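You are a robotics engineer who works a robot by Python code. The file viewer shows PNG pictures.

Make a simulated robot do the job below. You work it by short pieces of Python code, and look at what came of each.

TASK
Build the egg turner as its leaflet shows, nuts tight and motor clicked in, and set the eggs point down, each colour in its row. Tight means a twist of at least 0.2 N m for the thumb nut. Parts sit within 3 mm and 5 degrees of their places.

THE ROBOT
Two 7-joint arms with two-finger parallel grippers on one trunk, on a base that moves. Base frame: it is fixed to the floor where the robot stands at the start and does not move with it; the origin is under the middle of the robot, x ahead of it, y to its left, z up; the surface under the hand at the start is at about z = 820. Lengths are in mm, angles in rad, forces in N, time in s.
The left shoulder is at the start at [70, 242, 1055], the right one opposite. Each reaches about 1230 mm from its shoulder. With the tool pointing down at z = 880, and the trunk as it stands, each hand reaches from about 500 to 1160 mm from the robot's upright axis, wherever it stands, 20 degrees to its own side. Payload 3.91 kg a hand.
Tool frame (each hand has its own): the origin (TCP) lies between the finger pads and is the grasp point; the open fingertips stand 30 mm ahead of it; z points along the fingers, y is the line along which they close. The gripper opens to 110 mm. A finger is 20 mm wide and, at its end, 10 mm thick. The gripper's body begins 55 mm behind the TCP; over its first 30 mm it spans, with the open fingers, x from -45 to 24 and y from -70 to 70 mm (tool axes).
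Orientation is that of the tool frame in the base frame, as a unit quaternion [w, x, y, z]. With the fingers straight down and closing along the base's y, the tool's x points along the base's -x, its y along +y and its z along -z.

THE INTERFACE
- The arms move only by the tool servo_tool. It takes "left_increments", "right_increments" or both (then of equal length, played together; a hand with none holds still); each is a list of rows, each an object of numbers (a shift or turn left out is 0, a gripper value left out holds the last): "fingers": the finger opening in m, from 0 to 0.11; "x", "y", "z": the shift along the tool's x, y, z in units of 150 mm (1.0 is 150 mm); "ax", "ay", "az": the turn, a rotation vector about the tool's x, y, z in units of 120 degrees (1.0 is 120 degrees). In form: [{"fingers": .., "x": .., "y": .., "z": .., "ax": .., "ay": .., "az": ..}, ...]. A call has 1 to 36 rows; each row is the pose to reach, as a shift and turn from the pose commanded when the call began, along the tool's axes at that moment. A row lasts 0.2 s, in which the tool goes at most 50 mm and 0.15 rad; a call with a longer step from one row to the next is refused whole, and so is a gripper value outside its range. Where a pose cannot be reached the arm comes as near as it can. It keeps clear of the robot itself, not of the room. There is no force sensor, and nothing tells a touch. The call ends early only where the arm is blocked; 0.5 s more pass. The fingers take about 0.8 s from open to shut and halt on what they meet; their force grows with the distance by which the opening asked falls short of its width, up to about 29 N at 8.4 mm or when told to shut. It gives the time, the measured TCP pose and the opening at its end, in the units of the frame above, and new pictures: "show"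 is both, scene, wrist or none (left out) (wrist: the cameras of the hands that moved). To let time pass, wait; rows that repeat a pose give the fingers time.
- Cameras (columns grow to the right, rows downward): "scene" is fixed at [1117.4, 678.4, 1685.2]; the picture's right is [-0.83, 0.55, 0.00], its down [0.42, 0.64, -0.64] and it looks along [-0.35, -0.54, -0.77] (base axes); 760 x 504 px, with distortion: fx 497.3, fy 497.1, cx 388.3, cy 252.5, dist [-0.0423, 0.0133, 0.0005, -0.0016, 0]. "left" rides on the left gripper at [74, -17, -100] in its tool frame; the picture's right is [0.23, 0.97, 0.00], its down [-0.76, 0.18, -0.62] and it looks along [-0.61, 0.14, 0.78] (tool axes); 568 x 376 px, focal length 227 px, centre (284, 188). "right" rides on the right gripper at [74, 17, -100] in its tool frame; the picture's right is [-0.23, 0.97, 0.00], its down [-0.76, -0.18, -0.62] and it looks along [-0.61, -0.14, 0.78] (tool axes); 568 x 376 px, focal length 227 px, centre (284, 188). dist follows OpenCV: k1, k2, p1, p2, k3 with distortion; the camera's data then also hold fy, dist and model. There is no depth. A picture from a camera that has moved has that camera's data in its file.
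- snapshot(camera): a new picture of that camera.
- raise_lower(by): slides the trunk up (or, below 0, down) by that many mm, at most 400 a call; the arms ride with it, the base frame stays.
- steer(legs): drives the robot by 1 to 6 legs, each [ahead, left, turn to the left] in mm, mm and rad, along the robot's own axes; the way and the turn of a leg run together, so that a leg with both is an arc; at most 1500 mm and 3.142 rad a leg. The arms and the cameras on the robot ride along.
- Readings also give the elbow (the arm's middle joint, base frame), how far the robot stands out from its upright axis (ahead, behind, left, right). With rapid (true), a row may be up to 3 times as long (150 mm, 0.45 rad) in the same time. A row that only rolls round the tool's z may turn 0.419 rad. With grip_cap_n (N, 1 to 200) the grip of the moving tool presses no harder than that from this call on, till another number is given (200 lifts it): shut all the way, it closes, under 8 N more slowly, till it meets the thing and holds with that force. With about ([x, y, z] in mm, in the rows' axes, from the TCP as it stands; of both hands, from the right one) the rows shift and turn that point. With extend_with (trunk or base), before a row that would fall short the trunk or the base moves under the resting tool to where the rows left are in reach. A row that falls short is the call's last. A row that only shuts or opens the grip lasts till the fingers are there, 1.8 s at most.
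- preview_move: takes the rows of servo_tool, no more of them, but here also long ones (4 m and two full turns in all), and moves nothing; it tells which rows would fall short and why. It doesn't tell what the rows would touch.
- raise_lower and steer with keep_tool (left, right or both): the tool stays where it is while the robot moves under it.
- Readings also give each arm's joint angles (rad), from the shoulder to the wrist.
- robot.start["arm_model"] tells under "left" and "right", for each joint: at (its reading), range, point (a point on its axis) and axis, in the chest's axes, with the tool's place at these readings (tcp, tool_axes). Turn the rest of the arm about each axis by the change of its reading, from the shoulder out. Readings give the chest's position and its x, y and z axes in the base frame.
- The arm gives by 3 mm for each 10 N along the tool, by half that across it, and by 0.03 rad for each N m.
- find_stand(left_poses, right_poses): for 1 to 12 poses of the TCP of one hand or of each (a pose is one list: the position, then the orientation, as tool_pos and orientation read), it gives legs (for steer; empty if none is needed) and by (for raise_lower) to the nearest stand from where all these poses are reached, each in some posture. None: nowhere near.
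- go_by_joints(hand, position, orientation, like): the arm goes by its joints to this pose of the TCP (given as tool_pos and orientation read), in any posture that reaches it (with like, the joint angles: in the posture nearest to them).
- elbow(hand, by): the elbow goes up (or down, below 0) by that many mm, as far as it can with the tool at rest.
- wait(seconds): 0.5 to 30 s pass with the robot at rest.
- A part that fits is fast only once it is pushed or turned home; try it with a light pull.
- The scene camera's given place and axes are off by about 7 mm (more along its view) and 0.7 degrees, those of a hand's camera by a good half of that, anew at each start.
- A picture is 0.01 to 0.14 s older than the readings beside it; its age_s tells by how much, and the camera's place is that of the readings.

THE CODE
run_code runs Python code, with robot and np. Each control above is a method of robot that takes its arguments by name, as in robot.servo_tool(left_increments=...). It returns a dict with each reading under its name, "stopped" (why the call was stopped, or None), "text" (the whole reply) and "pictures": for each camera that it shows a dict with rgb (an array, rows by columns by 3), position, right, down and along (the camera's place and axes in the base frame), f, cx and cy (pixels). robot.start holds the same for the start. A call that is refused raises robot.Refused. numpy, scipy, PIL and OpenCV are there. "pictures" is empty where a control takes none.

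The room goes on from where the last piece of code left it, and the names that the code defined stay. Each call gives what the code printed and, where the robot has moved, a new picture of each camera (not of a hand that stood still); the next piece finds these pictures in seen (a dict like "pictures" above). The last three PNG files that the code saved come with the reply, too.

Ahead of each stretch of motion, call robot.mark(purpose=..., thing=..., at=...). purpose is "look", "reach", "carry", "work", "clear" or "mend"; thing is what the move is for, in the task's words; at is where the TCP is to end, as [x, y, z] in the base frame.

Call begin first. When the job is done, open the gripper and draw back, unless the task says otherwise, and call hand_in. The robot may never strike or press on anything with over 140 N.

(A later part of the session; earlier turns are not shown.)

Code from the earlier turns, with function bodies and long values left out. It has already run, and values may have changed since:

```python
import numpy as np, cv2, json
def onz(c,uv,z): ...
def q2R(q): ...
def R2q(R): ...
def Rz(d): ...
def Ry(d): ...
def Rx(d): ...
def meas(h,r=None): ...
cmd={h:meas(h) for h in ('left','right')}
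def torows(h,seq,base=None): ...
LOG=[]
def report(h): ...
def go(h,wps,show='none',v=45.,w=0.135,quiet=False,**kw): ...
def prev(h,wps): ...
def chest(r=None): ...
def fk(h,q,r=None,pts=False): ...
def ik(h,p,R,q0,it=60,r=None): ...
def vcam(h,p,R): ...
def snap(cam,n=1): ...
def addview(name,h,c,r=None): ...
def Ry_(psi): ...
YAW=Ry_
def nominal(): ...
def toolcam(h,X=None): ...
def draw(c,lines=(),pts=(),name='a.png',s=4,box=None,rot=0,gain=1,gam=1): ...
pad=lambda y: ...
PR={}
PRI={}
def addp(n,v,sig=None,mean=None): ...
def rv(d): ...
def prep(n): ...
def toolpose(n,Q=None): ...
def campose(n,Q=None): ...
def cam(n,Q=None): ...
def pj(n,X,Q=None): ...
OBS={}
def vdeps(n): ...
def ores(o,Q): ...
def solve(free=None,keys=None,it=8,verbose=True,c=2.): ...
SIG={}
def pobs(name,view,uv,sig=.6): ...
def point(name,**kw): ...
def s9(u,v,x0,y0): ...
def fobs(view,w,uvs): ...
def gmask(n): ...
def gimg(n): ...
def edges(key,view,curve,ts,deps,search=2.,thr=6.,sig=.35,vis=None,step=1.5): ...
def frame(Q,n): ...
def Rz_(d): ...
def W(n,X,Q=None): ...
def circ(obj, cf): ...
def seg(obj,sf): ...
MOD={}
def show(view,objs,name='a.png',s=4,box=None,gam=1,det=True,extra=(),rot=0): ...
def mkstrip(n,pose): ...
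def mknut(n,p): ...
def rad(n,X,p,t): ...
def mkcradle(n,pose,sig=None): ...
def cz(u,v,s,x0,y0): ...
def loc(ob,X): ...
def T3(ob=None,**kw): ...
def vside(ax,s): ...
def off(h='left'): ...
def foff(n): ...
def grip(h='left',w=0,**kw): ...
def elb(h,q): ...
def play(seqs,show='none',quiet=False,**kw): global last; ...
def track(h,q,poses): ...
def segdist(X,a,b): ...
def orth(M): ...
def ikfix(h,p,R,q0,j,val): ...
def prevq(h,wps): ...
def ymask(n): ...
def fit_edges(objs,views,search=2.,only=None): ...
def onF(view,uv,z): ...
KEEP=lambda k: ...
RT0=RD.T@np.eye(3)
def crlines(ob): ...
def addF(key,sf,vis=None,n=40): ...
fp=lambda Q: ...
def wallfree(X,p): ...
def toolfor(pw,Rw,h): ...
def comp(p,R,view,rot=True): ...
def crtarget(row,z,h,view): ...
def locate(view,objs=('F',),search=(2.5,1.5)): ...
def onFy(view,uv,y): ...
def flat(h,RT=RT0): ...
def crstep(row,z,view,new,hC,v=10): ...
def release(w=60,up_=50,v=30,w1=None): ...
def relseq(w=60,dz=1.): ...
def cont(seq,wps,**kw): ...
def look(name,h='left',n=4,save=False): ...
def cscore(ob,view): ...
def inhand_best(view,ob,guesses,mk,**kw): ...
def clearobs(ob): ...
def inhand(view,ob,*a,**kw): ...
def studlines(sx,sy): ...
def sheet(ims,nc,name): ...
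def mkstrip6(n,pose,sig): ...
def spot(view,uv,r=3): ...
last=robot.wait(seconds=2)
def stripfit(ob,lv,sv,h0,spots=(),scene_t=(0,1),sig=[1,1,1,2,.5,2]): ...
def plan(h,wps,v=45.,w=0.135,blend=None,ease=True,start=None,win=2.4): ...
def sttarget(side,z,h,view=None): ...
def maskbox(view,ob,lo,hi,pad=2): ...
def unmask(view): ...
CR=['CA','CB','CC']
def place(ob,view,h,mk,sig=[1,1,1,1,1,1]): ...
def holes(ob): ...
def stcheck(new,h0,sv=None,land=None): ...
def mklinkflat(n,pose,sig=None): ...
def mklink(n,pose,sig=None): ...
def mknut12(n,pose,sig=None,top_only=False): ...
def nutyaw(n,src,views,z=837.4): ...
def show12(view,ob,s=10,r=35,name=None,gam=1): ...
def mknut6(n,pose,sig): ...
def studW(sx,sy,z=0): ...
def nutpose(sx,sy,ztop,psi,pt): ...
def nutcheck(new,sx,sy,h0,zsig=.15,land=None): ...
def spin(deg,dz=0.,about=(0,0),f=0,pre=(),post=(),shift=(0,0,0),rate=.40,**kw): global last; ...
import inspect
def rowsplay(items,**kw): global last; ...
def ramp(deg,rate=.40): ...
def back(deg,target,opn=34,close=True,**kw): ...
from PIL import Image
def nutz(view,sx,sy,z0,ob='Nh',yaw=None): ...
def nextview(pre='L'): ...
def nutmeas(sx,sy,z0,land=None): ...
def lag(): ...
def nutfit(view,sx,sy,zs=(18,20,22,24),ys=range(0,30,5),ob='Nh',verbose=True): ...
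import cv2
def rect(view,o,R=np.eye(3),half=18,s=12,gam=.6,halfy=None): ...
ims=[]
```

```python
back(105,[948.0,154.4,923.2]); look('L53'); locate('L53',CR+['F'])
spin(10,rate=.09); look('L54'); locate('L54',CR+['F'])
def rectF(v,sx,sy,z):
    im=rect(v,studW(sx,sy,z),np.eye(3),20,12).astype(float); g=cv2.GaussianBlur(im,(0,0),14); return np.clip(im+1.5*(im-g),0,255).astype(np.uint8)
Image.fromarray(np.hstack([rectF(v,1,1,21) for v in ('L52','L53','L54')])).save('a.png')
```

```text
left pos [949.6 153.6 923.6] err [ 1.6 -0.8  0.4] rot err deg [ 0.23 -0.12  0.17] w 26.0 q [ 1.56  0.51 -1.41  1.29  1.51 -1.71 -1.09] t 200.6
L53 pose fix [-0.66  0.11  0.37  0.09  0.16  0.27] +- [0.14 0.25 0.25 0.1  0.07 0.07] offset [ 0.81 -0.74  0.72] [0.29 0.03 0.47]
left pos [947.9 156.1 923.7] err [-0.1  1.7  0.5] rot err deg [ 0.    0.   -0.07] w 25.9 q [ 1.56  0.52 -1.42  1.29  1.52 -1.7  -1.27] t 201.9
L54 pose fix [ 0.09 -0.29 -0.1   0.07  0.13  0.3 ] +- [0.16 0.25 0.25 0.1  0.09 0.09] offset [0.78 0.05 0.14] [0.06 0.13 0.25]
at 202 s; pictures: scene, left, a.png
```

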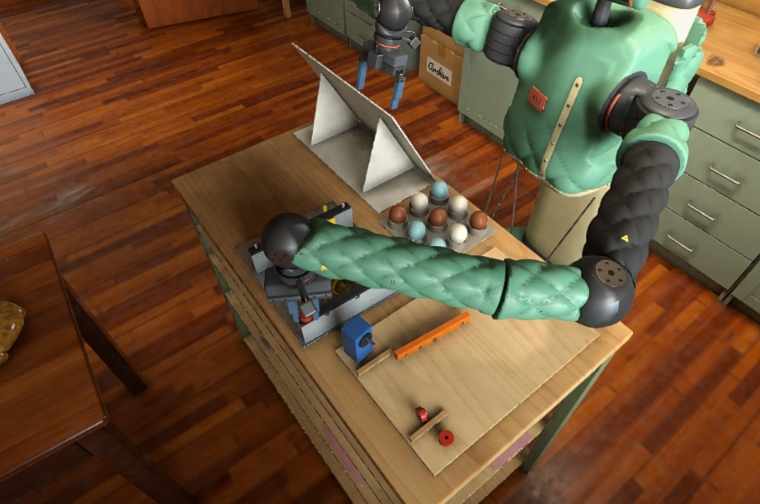

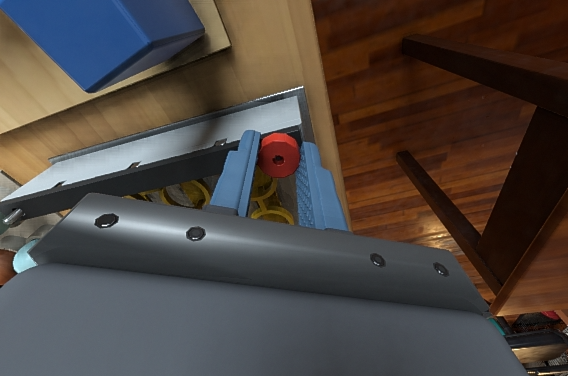

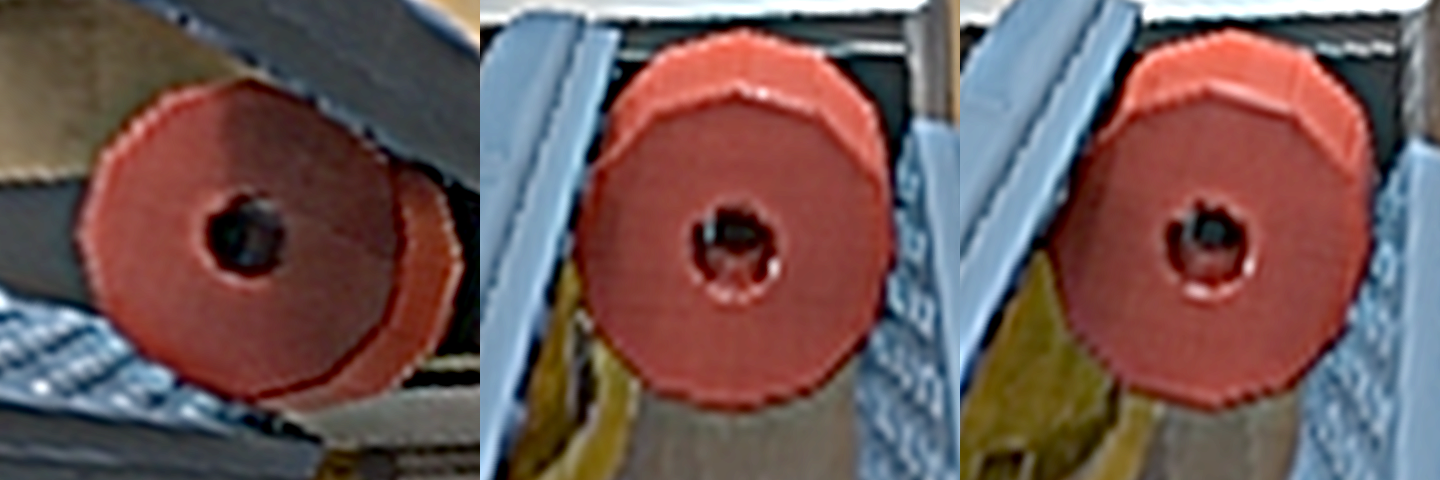

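```python
look('S54','scene',8)
def crop(v,X,r=30,s=8,gam=.7):
    c=pj(v,np.array(X,float))[0]; im=Image.fromarray(np.clip(cam(v)['rgb'],0,255).astype(np.uint8)).crop((int(c[0]-r),int(c[1]-r),int(c[0]+r),int(c[1]+r))).resize((2*r*s,2*r*s),Image.LANCZOS)
    return (255*(np.array(im)/255.)**gam).astype(np.uint8)
a=np.hstack([crop(v,(864,416.5,838),20,11) for v in ('L25','L39','L40')])
b=np.hstack([crop('S54',studW(1,1,15),20,11),crop('L54',studW(1,1,5),55,4),crop('L54',W('F',[60,119,0])[0],55,4)])
Image.fromarray(np.vstack([a,b])).save('a.png')
for v in ('L25','L39','L40'): print(v,cam(v)['position'] if 'position' in cam(v) else cam(v).keys())
```

```text
L25 [ 872.48  415.3  1007.09]
L39 [812.76 415.9  980.15]
L40 [810.1  418.59 956.64]
at 202 s; pictures: a.png
```

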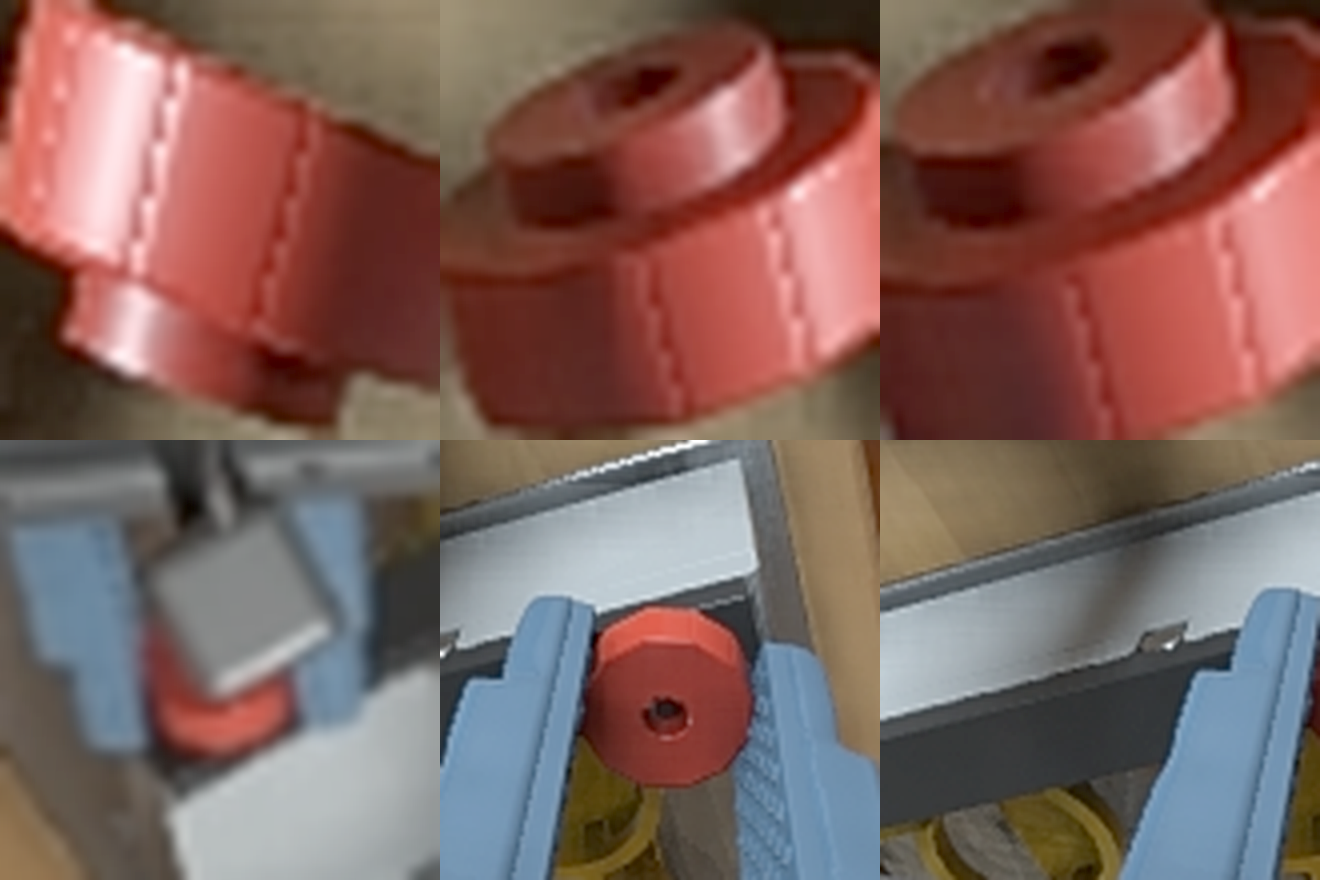

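```python
ims=[crop(v,(864,416.5,838),36,6) for v in ('L25','L39','L40')]
for v in ('L25','L39','L40'): c=pj(v,np.array((864,416.5,838.)))[0]; print(v,int(c[0]-36),int(c[1]-36),SIG.get('d'+v),PR['d'+v])
Image.fromarray(np.hstack(ims)).save('a.png')
```

```text
L25 241 -13 [0.23 0.22 0.22 0.1  0.1  0.06] [ 0.27 -0.45 -0.12  0.01 -0.03 -0.12]
L39 285 66 [0.13 0.12 0.15 0.1  0.11 0.06] [-0.46 -0.03  0.41  0.03  0.03 -0.08]
L40 289 85 None [0. 0. 0. 0. 0. 0.]
at 202 s; pictures: a.png
```

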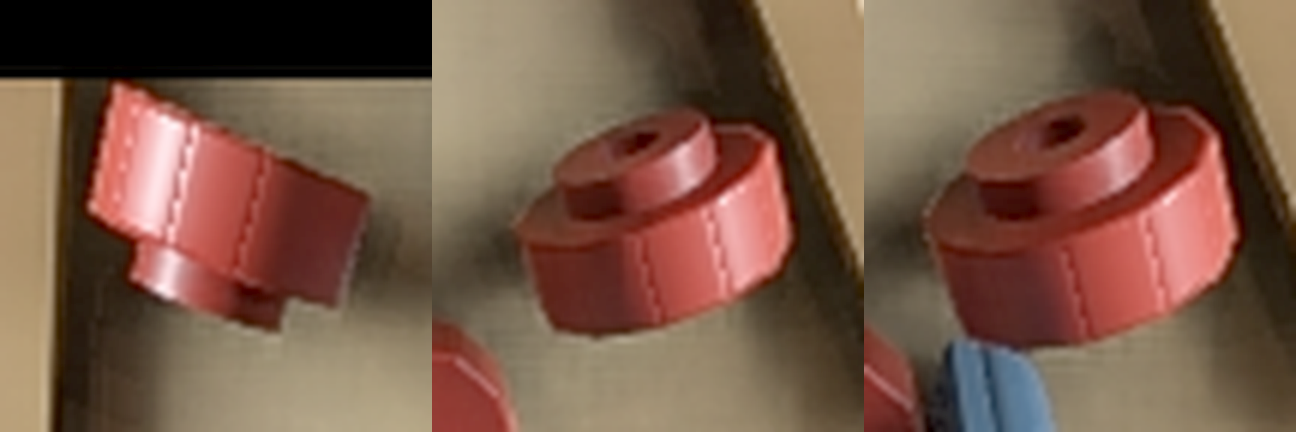

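```python
def mkrim(n,pose,sig=None):
    addp(n,pose,sig); MOD[n]=[]; D=[n,'n3g']
    def poly(k):
        def f(Q,t):
            a=(t+np.pi/12)%(np.pi/6)-np.pi/12; r=Q['n3g'][0]/np.cos(a); return W(n,np.c_[k*Q['n3g'][1]+0*t,r*np.sin(t),r*np.cos(t)],Q)
        return f
    TT=np.array([k*np.pi/6+d for k in range(-2,3) for d in np.radians([-10,-5,0,5,10])])+2*np.pi
    MOD[n].append(('t',poly(0),TT,D,None)); MOD[n].append(('b',poly(1),TT,D,None))
    def col(Q,t): g=Q['n3g']; return W(n,np.c_[g[1]+g[2]+0*t,g[3]*np.sin(t),g[3]*np.cos(t)],Q)
    MOD[n].append(('c',col,np.linspace(0,2*np.pi,36,endpoint=False)+2*np.pi,D,lambda X,p,t:(np.cos(t)>.2)|((p-X)@frame(PR,n)[1][:,0]>25)))
    def hole(Q,t): g=Q['n3g']; return W(n,np.c_[g[1]+g[2]+0*t,2.8*np.sin(t),2.8*np.cos(t)],Q)
    for a in (-45,-15,15,45):
        def sf(Q,a=np.radians(a)): g=Q['n3g']; r=g[0]/np.cos(np.pi/12); return (1,r*np.sin(a),r*np.cos(a)),(g[1]-1,r*np.sin(a),r*np.cos(a))
        MOD[n].append(('r%d'%a,seg(n,sf),np.linspace(0,1,5),D,lambda X,p,t:np.zeros(len(t),bool)))
addp('n3g',[13,11,5,8],[1,2,2,2])
X1,r1=T3(L25=cz(195,127,6,241,-13),L39=cz(720-432,290,6,285,66)); print(X1,r1)
X2,r2=T3(L25=cz(168,240,6,241,-13),L39=cz(708-432,200,6,285,66)); print(X2,r2)
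X3,r3=T3(L25=cz(266,152,6,241,-13),L39=cz(662-432,322,6,285,66)); print(X3,r3)
X4,r4=T3(L25=cz(243,280,6,241,-13),L39=cz(645-432,230,6,285,66)); print(X4,r4)
X5,r5=T3(L25=cz(266,152,6,241,-13),L39=cz(720-432,290,6,285,66)); print(X5,r5)
X6,r6=T3(L25=cz(195,127,6,241,-13),L39=cz(662-432,322,6,285,66)); print(X6,r6)
```

```text
[870.27 419.93 845.71] [array([0.3, 0.1]), array([ 0.3, -0.1])]
[861.31 421.41 845.97] [array([-0.4, -0.1]), array([-0.4,  0.2])]
[869.83 413.37 847.78] [array([-0.1, -0. ]), array([-0.1,  0. ])]
[859.91 414.37 849.65] [array([-1.5, -0.3]), array([-1.4,  0.7])]
[869.55 416.49 848.12] [array([-5.7, -0.8]), array([-4.9,  2.8])]
[869.95 416.73 848.44] [array([5.8, 2.4]), array([ 5.5, -1.9])]
at 202 s; pictures: none, as the robot has not moved
```

```python
mkrim('N3r',[870,412,835,172],[3,3,3,10])
def cost():
    return 0
PR['n3g'][:]=[12.8,10,4.5,8]
# corner points as observations
from scipy.optimize import least_squares
pts=[('L25',cz(195,127,6,241,-13),0,-15-30),('L39',cz(720-432,290,6,285,66),0,-45),('L25',cz(168,240,6,241,-13),1,-45),('L39',cz(708-432,200,6,285,66),1,-45),
     ('L25',cz(266,152,6,241,-13),0,-15),('L39',cz(662-432,322,6,285,66),0,-15),('L25',cz(243,280,6,241,-13),1,-15),('L39',cz(645-432,230,6,285,66),1,-15)]
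for add in (0,30):
    def res(x):
        out=[]
        for v,uv,k,a in pts:
            a=np.radians(a+add); r=x[4]/np.cos(np.pi/12); X=x[:3]+Rz_(x[3])@[k*x[5],r*np.sin(a),r*np.cos(a)]; out+=list(pj(v,X)[0]-uv)
        return np.r_[out,(x[4]-12.9)*5]
    s=least_squares(res,[870,412,835,172,12.9,10]); print(add,s.x,s.cost)
    if add==0 or s.cost<bestc: bestc=s.cost; bx=s.x
clearobs('N3r'); mkrim('N3r',bx[:4],[3,3,3,10]); PR['n3g'][1]=bx[5]
for s_ in (3,2,1.5,1): fit_edges(['N3r'],['L25','L39','L40'],s_); solve(free=['N3r','n3g','dL40'],keys=lambda k:k[0]=='e' and k[1][0]=='N3r',verbose=s_==1)
def showrim(v,n='N3r',s=7,r=32):
    c=pj(v,W(n,[6,0,0]))[0]; t=np.radians(np.arange(15,376,30)); L=[MOD[n][0][1](PR,t),MOD[n][1][1](PR,t),MOD[n][2][1](PR,np.linspace(0,6.3,40))]+[m[1](PR,np.array([0,1.])) for m in MOD[n][3:]]
    return np.array(draw(cam(v),L,[o['uv'] for k,o in OBS.items() if k[0]=='e' and k[1][0]==n and k[2]==v],None,s,(int(c[0])-r,int(c[1])-r,int(c[0])+r,int(c[1])+r)))
Image.fromarray(np.hstack([showrim(v) for v in ('L25','L39','L40')])).save('a.png')
```

```text
0 [869.07 410.2  836.12 171.99  13.     9.45] 6.15323713685478
30 [870.   416.71 834.34 173.32  12.89   9.44] 5.367013145132033
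dL40 [ 0.32 -0.12  0.17  0.01  0.01 -0.01] +- [0.18 0.16 0.33 0.12 0.12 0.12]
n3g [12.88 10.    3.99  7.92] +- [0.16 0.06 0.07 0.1 ]
N3r [870.26 415.26 835.59 173.84] +- [0.06 0.13 0.21 0.27]
at 202 s; pictures: a.png
```

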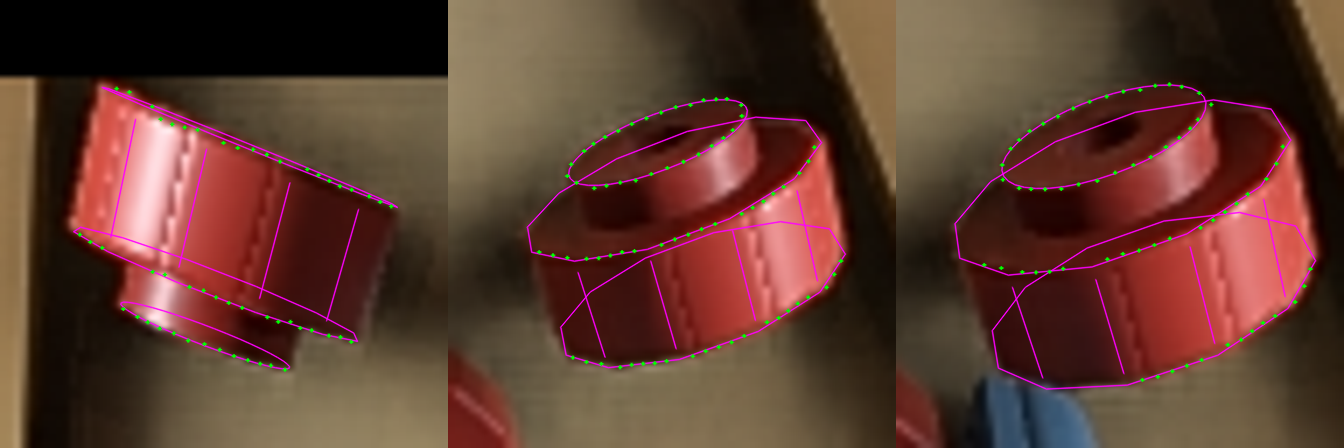

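```python
print([k for k in PR if k[0] not in 'd'])
print({k:PR[k] for k in PR if k[0] in 'STs' })
L=[W('F',[[x,y,z] for x,y in ((-127,119.4),(127,119.4),(127,99.4),(-127,99.4))]) for z in (0,5)]
im1=draw(cam('L54'),L,[],None,9,(190,100,330,200),gam=.6); im2=draw(cam('L54'),[],[],None,9,(190,100,330,200),gam=.5)
im2.save('a.png'); im1.save('b.png')
```

```text
['Xleft', 'Xright', 'Xscene', 'hBn', 'hBf', 'hAn', 'hAf', 'n1', 'n2', 'n3', 'n4', 'r31', 'r32', 'r33', 'r21', 'r11', 'r12', 'r13', 'bc', 'wLo', 'wLi', 'pcL', 'cr', 'C1', 'C3', 'C2', 'st', 'sth', 'SA', 'SB', 'nu', 'N1', 'N2', 'N3', 'N4', 'F', 'fx', 'Ch', 'Cg', 'fp', 'CA', 'su', 'Sh', 'SB2', 'CB', 'CC', 'lk', 'K', 'K2', 'ng', 'M1', 'M2', 'M4', 'Nh', 'n3g', 'N3r']
{'st': array([124.69,   8.84, 109.9 ,   3.63]), 'sth': array([5.2]), 'SA': array([763.66, 323.12, 831.19,   3.67]), 'SB': array([670.16, 458.98, 831.14,   3.64]), 'su': array([110. , 109.4,  19. ,   2.9]), 'Sh': array([838.28, 149.25, 897.95,   2.05,   0.01,   0.06]), 'SB2': array([698.34, 415.3 , 831.24,  -1.64])}
at 202 s; pictures: a.png, b.png
```

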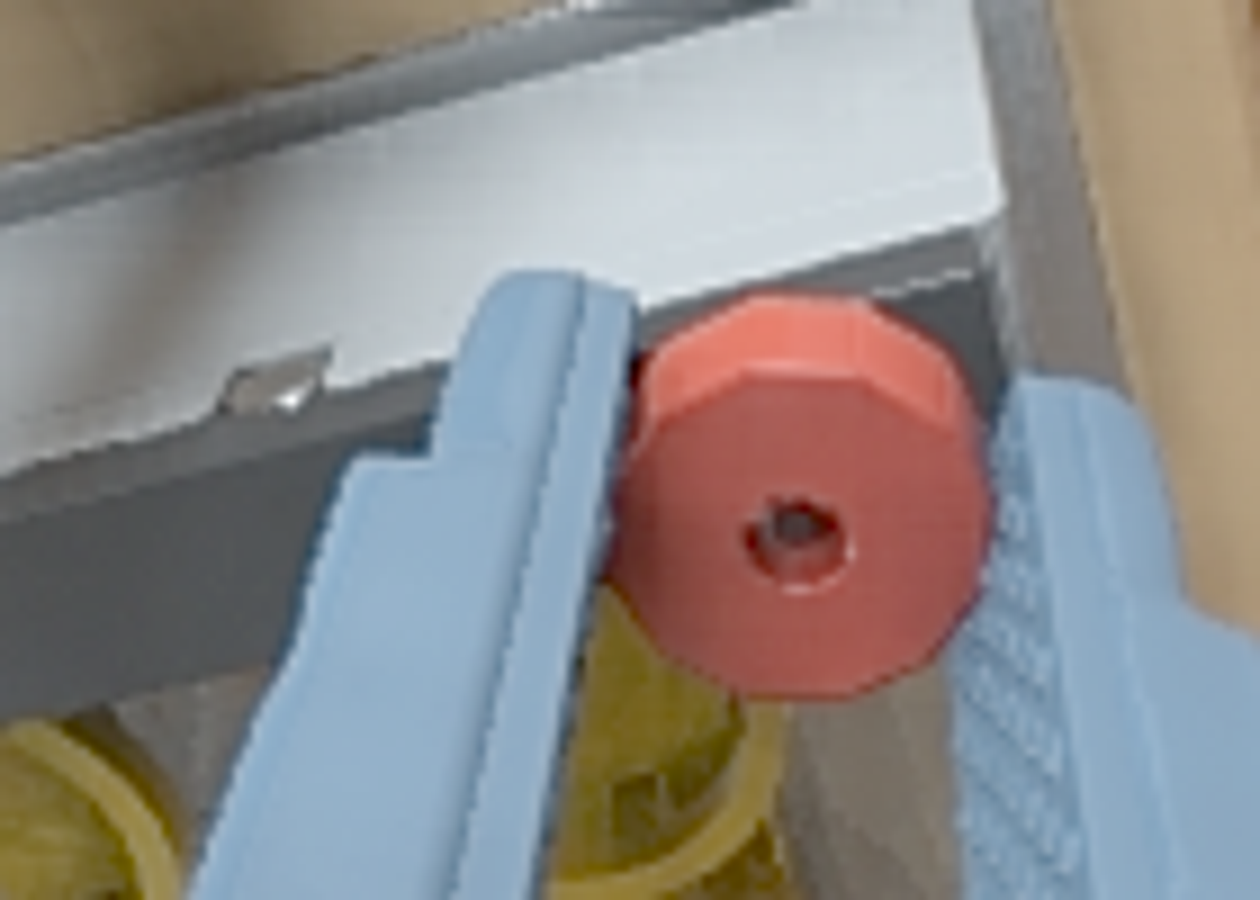

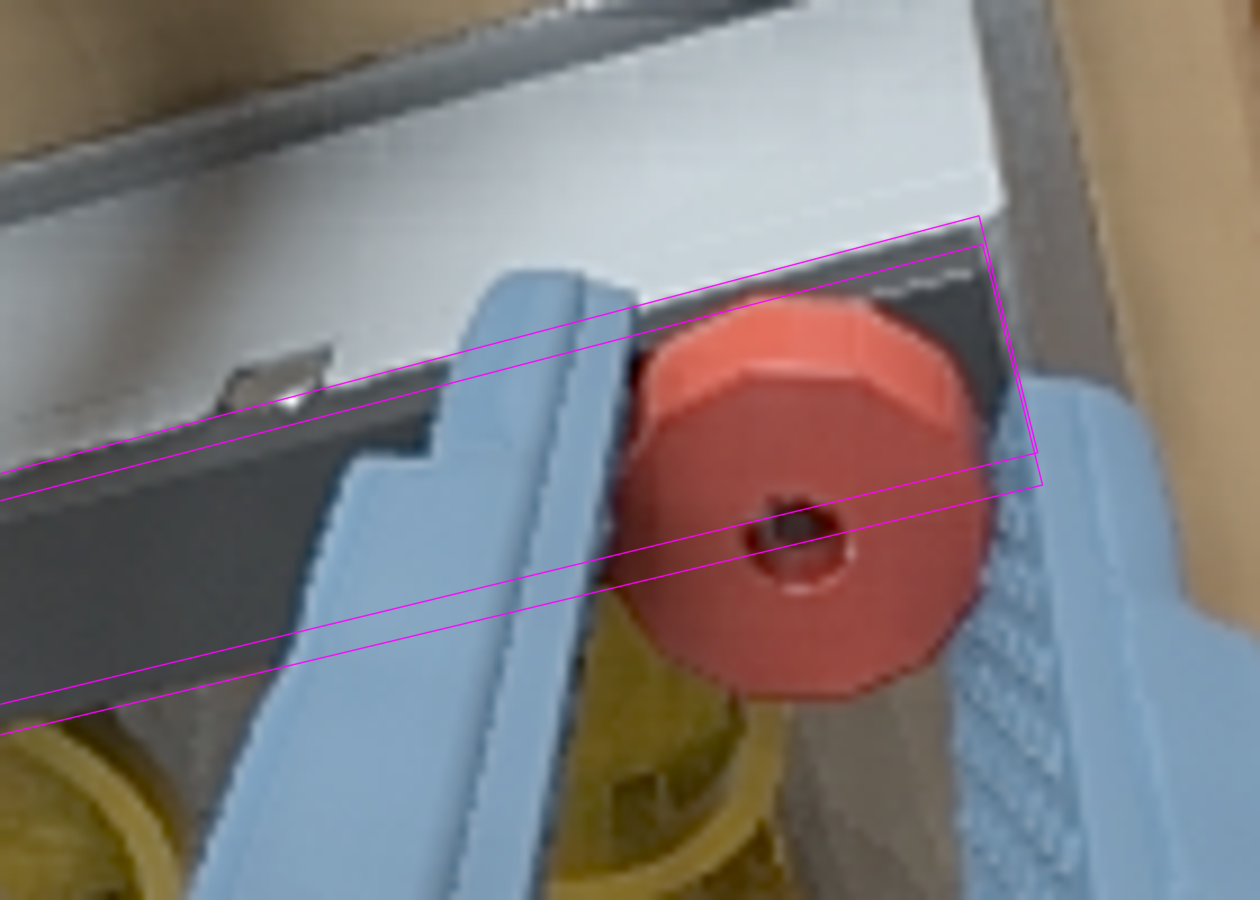

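```python
grip('left',0,grip_cap_n=200)
spin(20,rate=.12); look('L55'); locate('L55',CR+['F'])
Image.fromarray(np.hstack([rectF(v,1,1,22) for v in ('L53','L54','L55')])).save('a.png')
```

```text
left pos [947.9 156.1 923.7] err [-0.1  1.7  0.5] rot err deg [ 0.16 -0.04 -0.07] w 25.5 q [ 1.56  0.52 -1.42  1.3   1.52 -1.7  -1.27] t 202.2
left pos [947.9 156.2 923.6] err [-0.1  1.8  0.4] rot err deg [-0.11 -0.04  0.79] w 24.9 q [ 1.56  0.52 -1.41  1.3   1.51 -1.71 -1.6 ] t 203.4
L55 pose fix [-0.72  0.62 -0.55  0.1  -0.02  0.25] +- [0.18 0.28 0.32 0.11 0.11 0.1 ] offset [-0.19  0.88 -0.02] [ 0.02 -0.04  1.01]
at 203 s; pictures: scene, left, a.png
```

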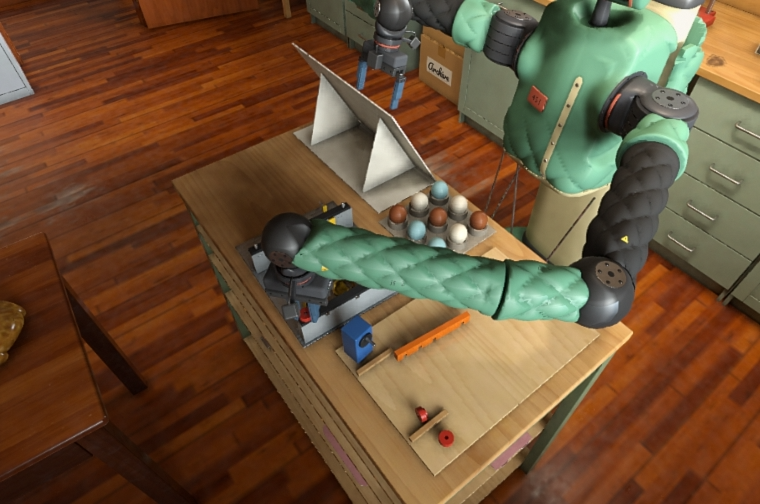

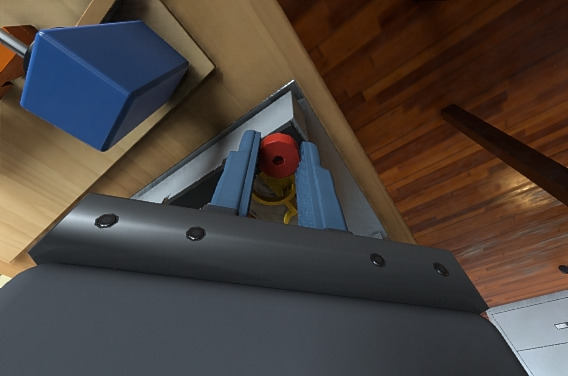

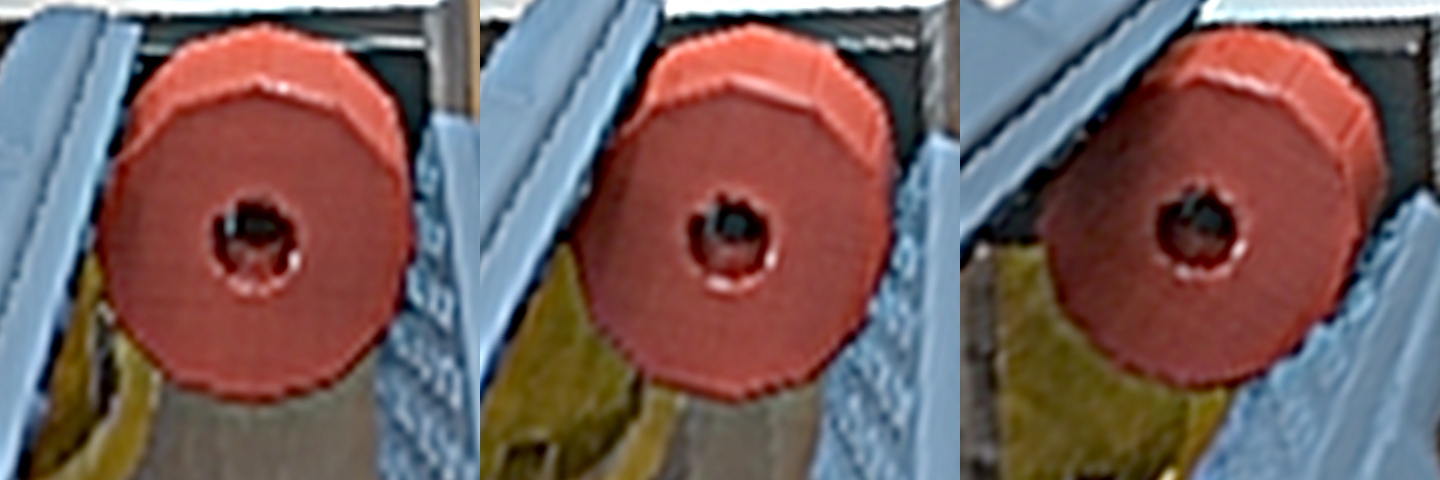

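```python
o3,R3=frame(PR,'N3r'); u3=R3[:,0]; psi3=PR['N3r'][3]-90
c3=o3+24.4*u3; pre3=np.array([c3[0],c3[1],890.])
p,R=cmd['left']; psi0=-137
print(prevq('left',[(p+[0,0,55],YAW(-125)),([900,270,980],YAW(-40)),([860,380,950],YAW(45)),(pre3,YAW(psi3))]))
robot.mark(purpose='clear',thing='first thumb nut',at=[float(v) for v in p+[0,0,30]])
rowsplay([((0,0,0),0,40)])
robot.mark(purpose='mend',thing='thumb nut standing on its rim',at=[float(v) for v in pre3])
go('left',[(p+[0,0,28],R,42,30),(p+[-5,15,58],YAW(-118),50),([900,270,982],YAW(-40),58),([858,385,950],YAW(45),58),(pre3+[0,0,15],YAW(psi3),58),(pre3,YAW(psi3),58,25)],w=.30)
look('L56')
```

```text
left hand would fall short: row 3, 4 (row 3: joint 7 at its end (1 is at the shoulder); short by 46.0 mm and 1.833 rad; another posture of the arm reaches the last pose; with extend_with the robot looks for a place from which the rows are in reach)
left pos [947.9 155.3 923.7] err [-0.1  0.9  0.5] rot err deg [-0.11 -0.04  0.18] w 40.0 q [ 1.57  0.52 -1.43  1.3   1.53 -1.7  -1.61] t 204.3
Traceback (most recent call last):
  File "code93", line 8, in <module>
    go('left',[(p+[0,0,28],R,42,30),(p+[-5,15,58],YAW(-118),50),([900,270,982],YAW(-40),58),([858,385,950],YAW(45),58),(pre3+[0,0,15],YAW(psi3),58),(pre3,YAW(psi3),58,25)],w=.30)
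    ~~^^^^^^^^^^^^^^^^^^^^^^^^^^^^^^^^^^^^^^^^^^^^^^^^^^^^^^^^^^^^^^^^^^^^^^^^^^^^^^^^^^^^^^^^^^^^^^^^^^^^^^^^^^^^^^^^^^^^^^^^^^^^^^^^^^^^^^^^^^^^^^^^^^^^^^^^^^^^^^^^^^^^^^^^^^^^
  File "code3", line 76, in go
    return play({h:plan(h,wps,v,w)},show,quiet,**kw)
  File "code19", line 11, in play
    r=robot.servo_tool(**a,**kw); last=r; LOG.append(r['text'])
Refused: row 3 steps farther than a row can; nothing moved
at 204 s; pictures: scene, left
```

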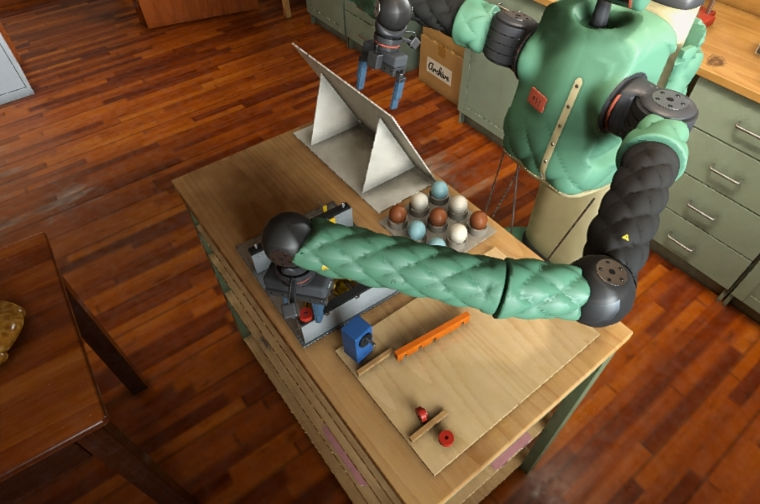

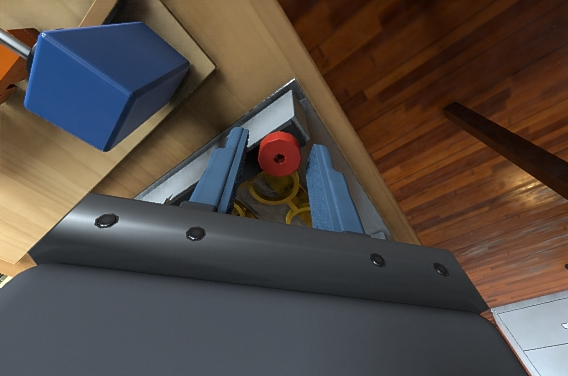

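```python
_torows=torows
def torows(h,seq):
    rows=_torows(h,seq); prev=np.zeros(3)
    for r_ in rows:
        v=np.array([r_.get('ax',0),r_.get('ay',0),r_.get('az',0)])*120; n=np.linalg.norm(v)
        if n>1e-6:
            c=[v/n*(n+360*k) for k in (-1,0,1)]; v=min(c,key=lambda x:np.linalg.norm(x-prev))
        prev=v; r_['ax'],r_['ay'],r_['az']=[float(x/120) for x in v]
    return rows
psi3=PR['N3r'][3]-270
p,R=cmd['left']
wp=[(p+[0,0,28],R,42,30),(p+[-5,15,58],YAW(-132),50),([900,270,982],YAW(-118),58),([858,385,950],YAW(-102),58),(pre3+[0,0,15],YAW(psi3),58),(pre3,YAW(psi3),58,25)]
t=prevq('left',wp); print(t)
assert 'short' not in t
go('left',wp); look('L56')
```

```text
every row is in reach
left pos [846.4 418.3 888.9] err [ 0.4   0.42 -1.1 ] rot err deg [ 0.16 -0.01  0.  ] w 58.6 q [ 1.5   0.96 -1.4   1.57  1.52 -1.68 -1.08] t 207.8
at 208 s; pictures: scene, left
```

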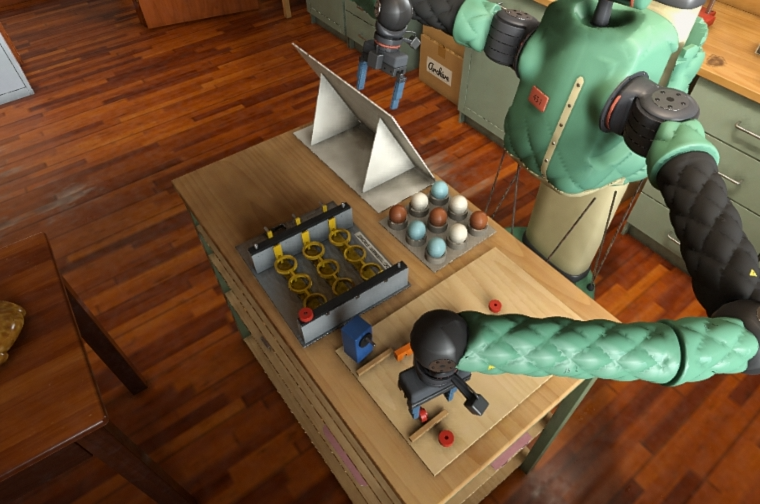

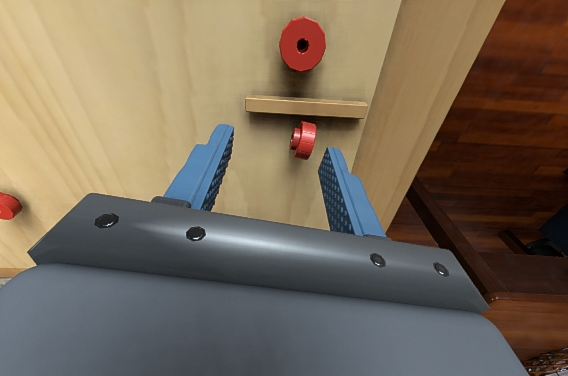

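```python
look('S56','scene',8)
for s_ in (3,2,1.2): fit_edges(['N3r','M2'],['L56'],s_); solve(free=['dL56'],keys=lambda k:k[0]=='e' and k[2]=='L56',verbose=s_<1.5)
print(foff('L56'))
Image.fromarray(showrim('L56',s=10,r=40)).save('a.png')
c=cam('L56')
for uv in ((246,98),(366,105),(365,118),(247,111)): print(onz(c,np.array(uv,float),831), onz(c,np.array(uv,float),823))
F0=PR['F'].copy(); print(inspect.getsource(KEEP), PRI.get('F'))
def fitF(view):
    keep={k:PR[k].copy() for k in ['F']+CR}
    for s_ in (2,1.2): fit_edges(['F'],[view],s_); solve(free=['F'],keys=lambda k:k[0]=='e' and k[2]==view and k[1][0]=='F',verbose=False)
    r=PR['F'].copy(); print(view,r,SIG['F']); PR.update(keep); return r
pri=PRI.get('F'); PRI['F']=(F0.copy(),np.array([5,5,.01,2.]+[.01]*(len(F0)-4)))
for v in ('S39','S41','S56'): fitF(v)
if pri: PRI['F']=pri
show('S56',CR+['F'],'b.png',6,(225,190,420,350))
```

```text
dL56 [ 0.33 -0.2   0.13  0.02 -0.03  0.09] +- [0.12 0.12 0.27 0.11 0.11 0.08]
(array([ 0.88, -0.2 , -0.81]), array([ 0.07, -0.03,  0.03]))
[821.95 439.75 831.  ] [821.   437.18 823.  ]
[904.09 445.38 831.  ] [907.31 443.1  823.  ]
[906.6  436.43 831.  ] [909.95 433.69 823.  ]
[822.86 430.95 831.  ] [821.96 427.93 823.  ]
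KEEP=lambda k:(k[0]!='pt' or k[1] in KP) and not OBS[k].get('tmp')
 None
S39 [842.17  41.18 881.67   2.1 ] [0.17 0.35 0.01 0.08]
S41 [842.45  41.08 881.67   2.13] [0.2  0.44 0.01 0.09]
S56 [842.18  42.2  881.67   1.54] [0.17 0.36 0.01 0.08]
at 208 s; pictures: a.png, b.png
```

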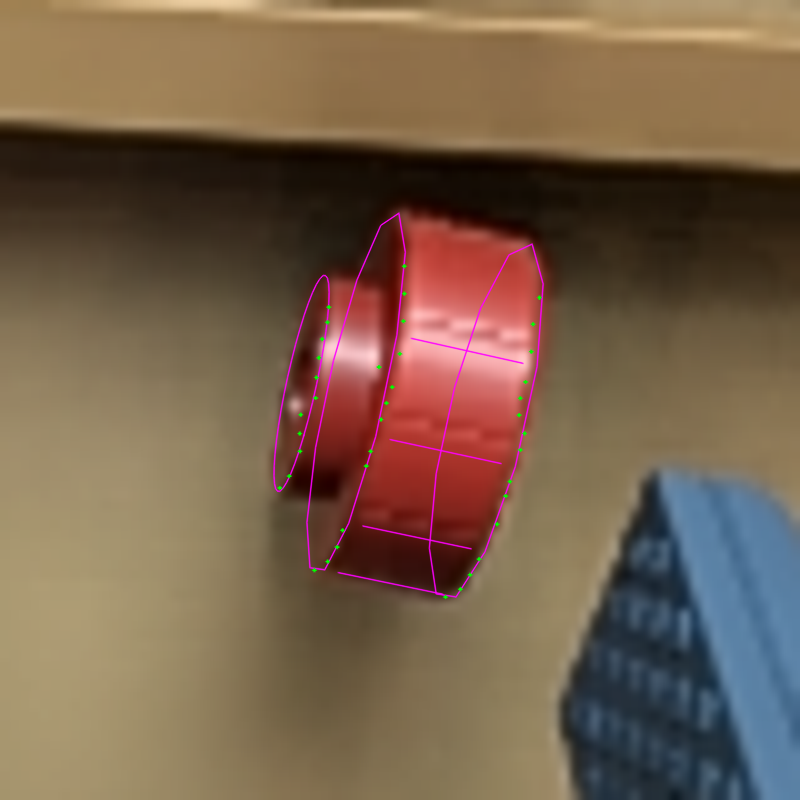

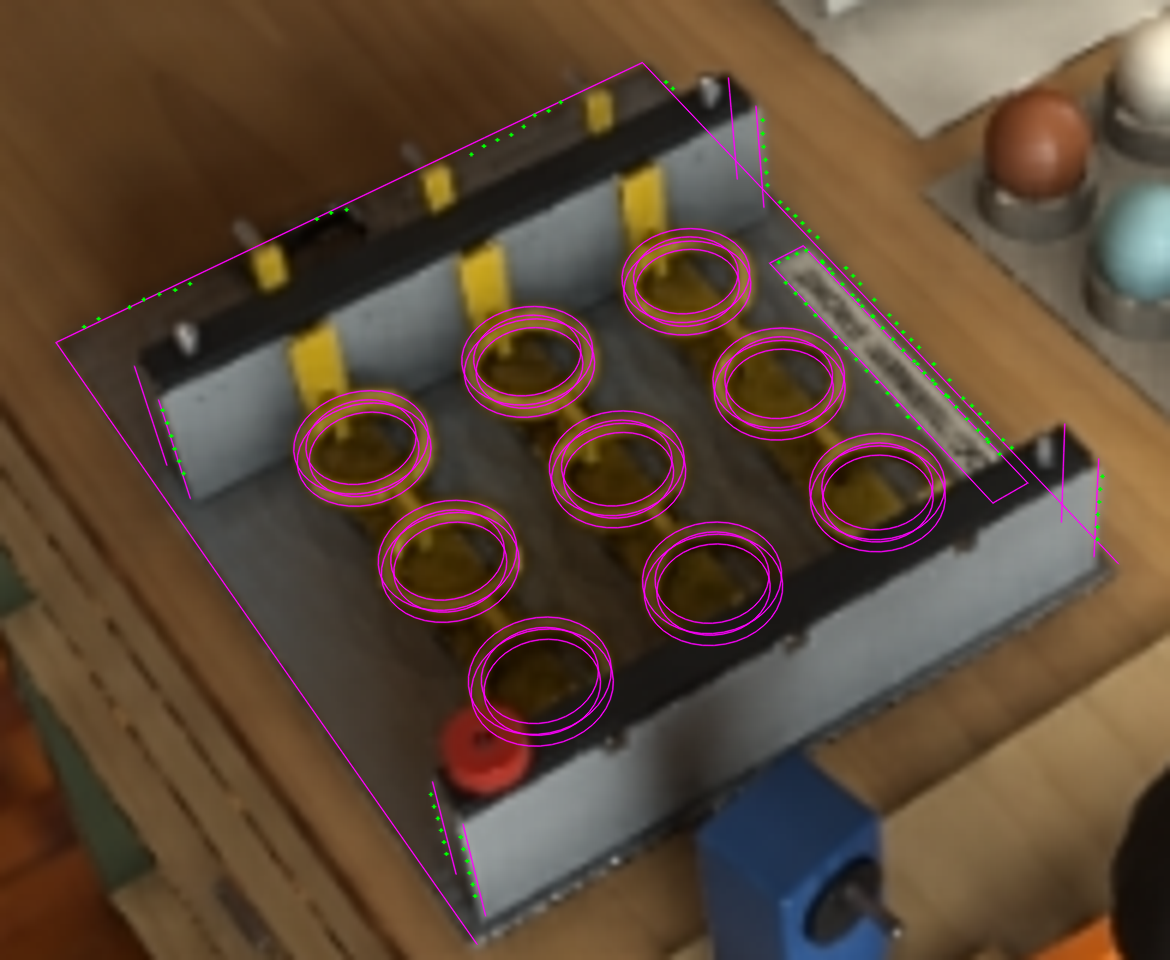

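```python
tgt=np.array([c3[0]-.6,c3[1]-1.0,874.6])
robot.mark(purpose='mend',thing='thumb nut standing on its rim',at=[float(v) for v in tgt])
R=YAW(psi3)
play({'left':plan('left',[(tgt,R,58,10)])+[(tgt+[0,0,.05*k],R,w) for k,w in enumerate((52,46,41,37,33,29))]})
look('L57')
```

```text
left pos [846.5 417.6 874.4] err [ 1.1   0.72 -0.45] rot err deg [-0.15  0.17 -0.16] w 29.2 q [ 1.52  0.97 -1.44  1.57  1.54 -1.66 -1.08] t 210.5
at 211 s; pictures: scene, left
```

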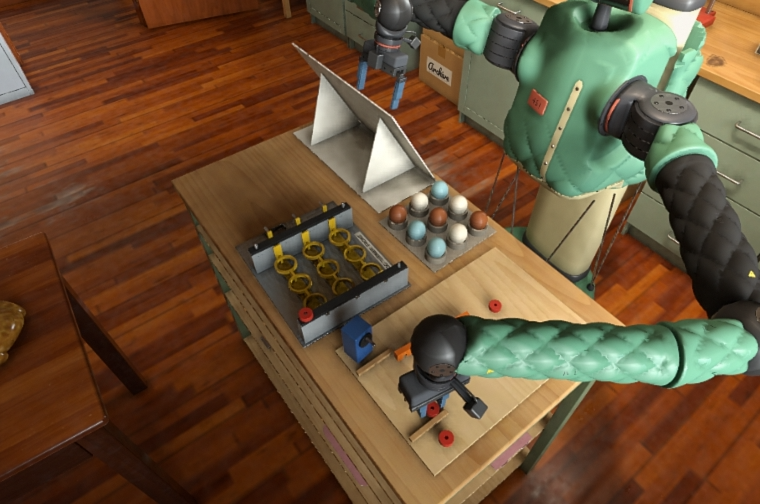

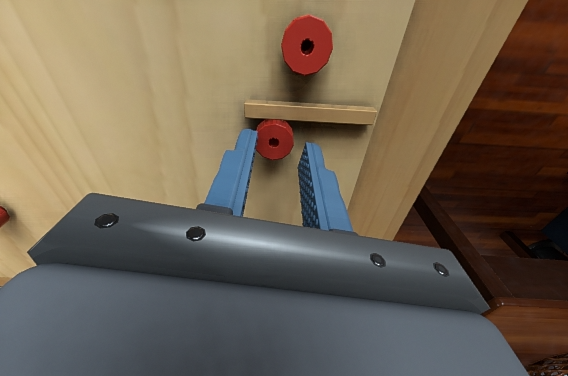

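```python
PR['ng'][:]=[12.9,10,3.1]
for s_ in (2,1.2): fit_edges(['M2'],['L57'],s_); solve(free=['dL57'],keys=lambda k:k[0]=='e' and k[2]=='L57',verbose=s_<1.5)
c=cam('L57'); x0=onz(c,np.array([274.,142.]),837.2); print(x0)
nutyaw('M3',x0,['L57'],837.2)
st=[onz(c,np.array(uv,float),831) for uv in ((245.5,117),(374,125),(377,111),(245,102))]; print(np.array(st))
a=np.array(show12('L57','M3',s=10,r=40)); Image.fromarray(a).save('a.png')
print(CR, [len(PR[k]) for k in CR], PR['CA'],PR['CB'],PR['CC'])
def moveF(d,base=None):
    base=base or {k:PR[k].copy() for k in ['F']+CR}; o=base['F'][:3]
    for k in ['F']+CR:
        v=base[k].copy(); v[:3]=o+Rz_(d[2])@(v[:3]-o)+[d[0],d[1],0]; v[3]+=d[2]; PR[k]=v
def refitF(views,search=(2,1.3,1),apply=True):
    base={k:PR[k].copy() for k in ['F']+CR}; d=np.zeros(3)
    for s_ in search:
        moveF(d,base); fit_edges(['F']+CR,views,s_); ob=[o for k,o in OBS.items() if k[0]=='e' and k[2] in views and k[1][0] in ['F']+CR]
        def res(x): moveF(x,base); return np.concatenate([ores(o,PR) for o in ob])
        s=least_squares(res,d,loss='cauchy',f_scale=1.5,diff_step=None,x_scale=[1,1,.3]); d=s.x
    moveF(d if apply else np.zeros(3),base); print(views,'shift',d,'n',len(s.fun),'F',PR['F']); return d
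d0=refitF(['S39'],apply=False); d0b=refitF(['S41'],apply=False); d1=refitF(['S56'],apply=False)
```

```text
dL57 [-0.28  0.01  0.17  0.02  0.02  0.03] +- [0.15 0.1  0.31 0.11 0.12 0.11]
[842.29 418.72 837.2 ]
M3 [841.99 418.78 837.41  21.08] [0.09 0.22 0.42 2.35] 0.69
[[822.31 431.   831.  ]
 [906.96 436.15 831.  ]
 [905.39 445.39 831.  ]
 [821.81 440.58 831.  ]]
['CA', 'CB', 'CC'] [6, 6, 6] [912.4   44.19 852.97 -87.84  -0.29  -0.02] [842.17  41.06 853.15 -87.89  -0.29  -0.04] [772.18  38.86 853.15 -87.66  -0.25  -0.06]
['S39'] shift [-0.11  0.08 -0.  ] n 503 F [842.07  40.92 881.67   2.17]
['S41'] shift [0.12 0.21 0.04] n 234 F [842.07  40.92 881.67   2.17]
['S56'] shift [-0.25  0.83 -0.45] n 480 F [842.07  40.92 881.67   2.17]
at 211 s; pictures: a.png
```

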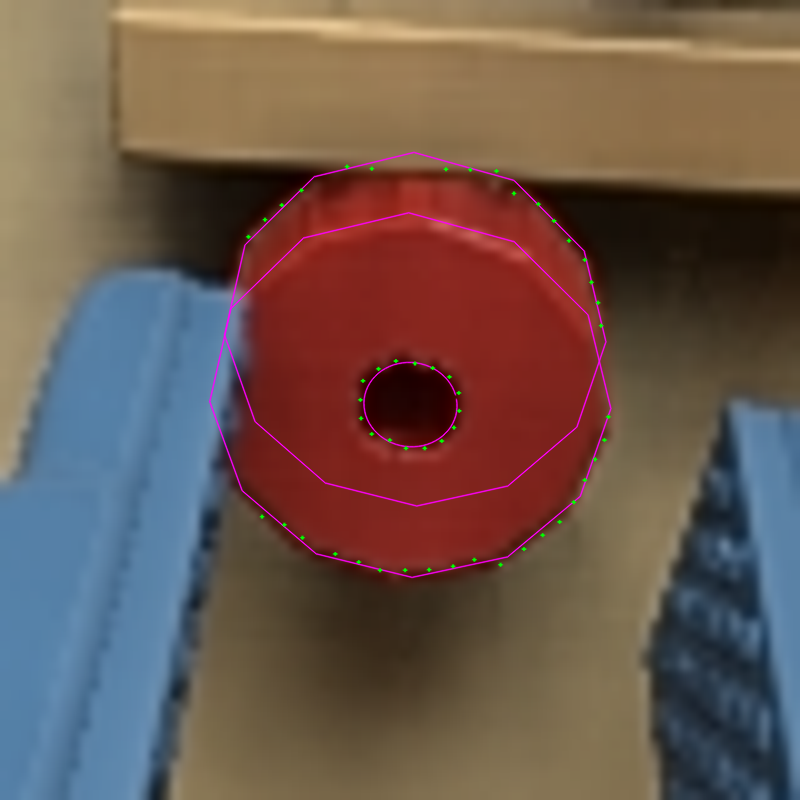

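```python
moveF(d1); print(PR['F'])
g=np.array([841.5,417.3,858.8]); R=YAW(-86.5)
robot.mark(purpose='reach',thing='second thumb nut',at=[float(v) for v in g])
go('left',[(g+[.8,0,15],YAW(-89),36,10),(g+[0,0,8],R,36,8),(g,R,36,7)],w=.1)
grip('left',0,grip_cap_n=16)
ph,Rh=nutpose(-1,1,40,90,(0,0,21.3))
wp=[(g+[0,-1,25],R,0,18),([825,385,935],YAW(-55),0),([770,260,968],YAW(20),0),(ph+[0,8,16],YAW(82),0),(ph,Rh,0,12)]
t=prevq('left',wp); print(t); assert 'short' not in t
robot.mark(purpose='carry',thing='second thumb nut',at=[float(v) for v in ph])
go('left',wp); look('L58'); print(last["left joints allow a turn about the tool's z of"])
```

```text
[841.81  41.75 881.67   1.72]
left pos [840.8 417.3 859.7] err [-0.7  0.   0.9] rot err deg [-0.09  0.4  -0.01] w 35.7 q [ 1.49  0.98 -1.43  1.58  1.53 -1.64 -0.9 ] t 212.0
left pos [840.6 417.  860. ] err [-0.9 -0.3  1.2] rot err deg [ 0.   0.  -0.1] w 25.5 q [ 1.49  0.98 -1.43  1.59  1.52 -1.64 -0.9 ] t 213.2
every row is in reach
left pos [730.  147.1 942.1] err [ 1.41 -0.7  -0.87] rot err deg [-0.08  0.08  0.  ] w 25.5 q [ 1.63  0.75 -1.45  1.9   1.66 -1.7   2.73] t 219.8
[5.585, -0.175]
at 220 s; pictures: scene, left
```

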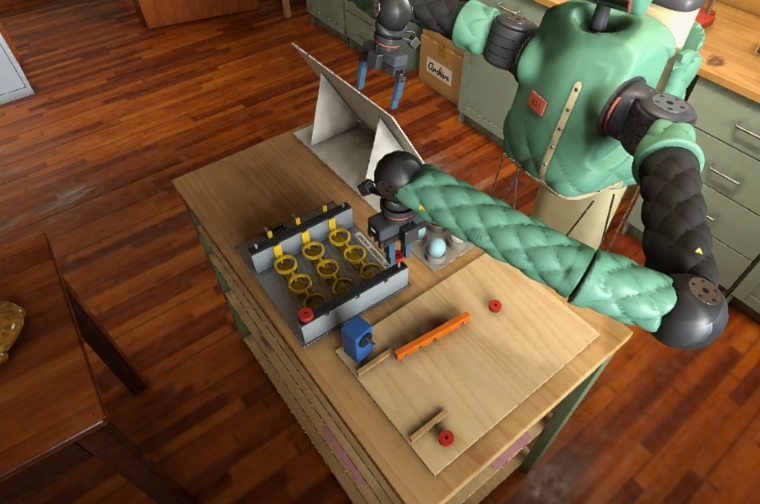

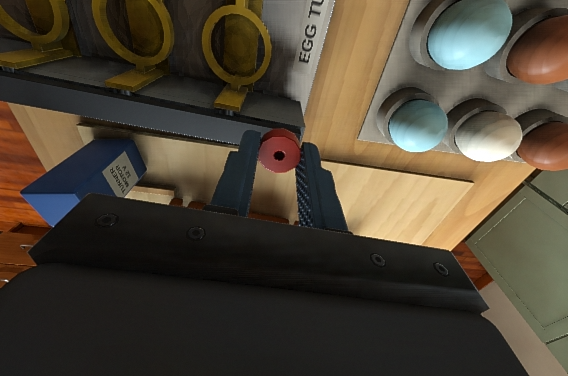

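```python
h2,n=nutcheck('L58',-1,1,(np.array([0,0,22.4]),RT0),zsig=.4)
show12('L58','Nh',s=12,r=35,name='a.png',gam=.7); show('L58',CR+['F'],'b.png',3,(0,0,420,200),gam=.6)
```

```text
L58 pose fix [-1.19 -1.28 -0.02 -0.14 -0.4  -0.23] +- [0.11 0.18 0.16 0.1  0.06 0.04] offset [ 0.26 -2.1  -0.83] [-0.14 -0.22 -0.25]
Nh world [728.86 143.83 919.76  92.23  -0.09   0.32] +- [0.11 0.2  0.33 2.17 0.48 0.46] in tool [ 1.82  0.07 22.38] [0.12 0.17 2.49]
nut top rel. stud foot [ 0.16 -3.98 38.09] yaw 92.23341662891927
at 220 s; pictures: a.png, b.png
```

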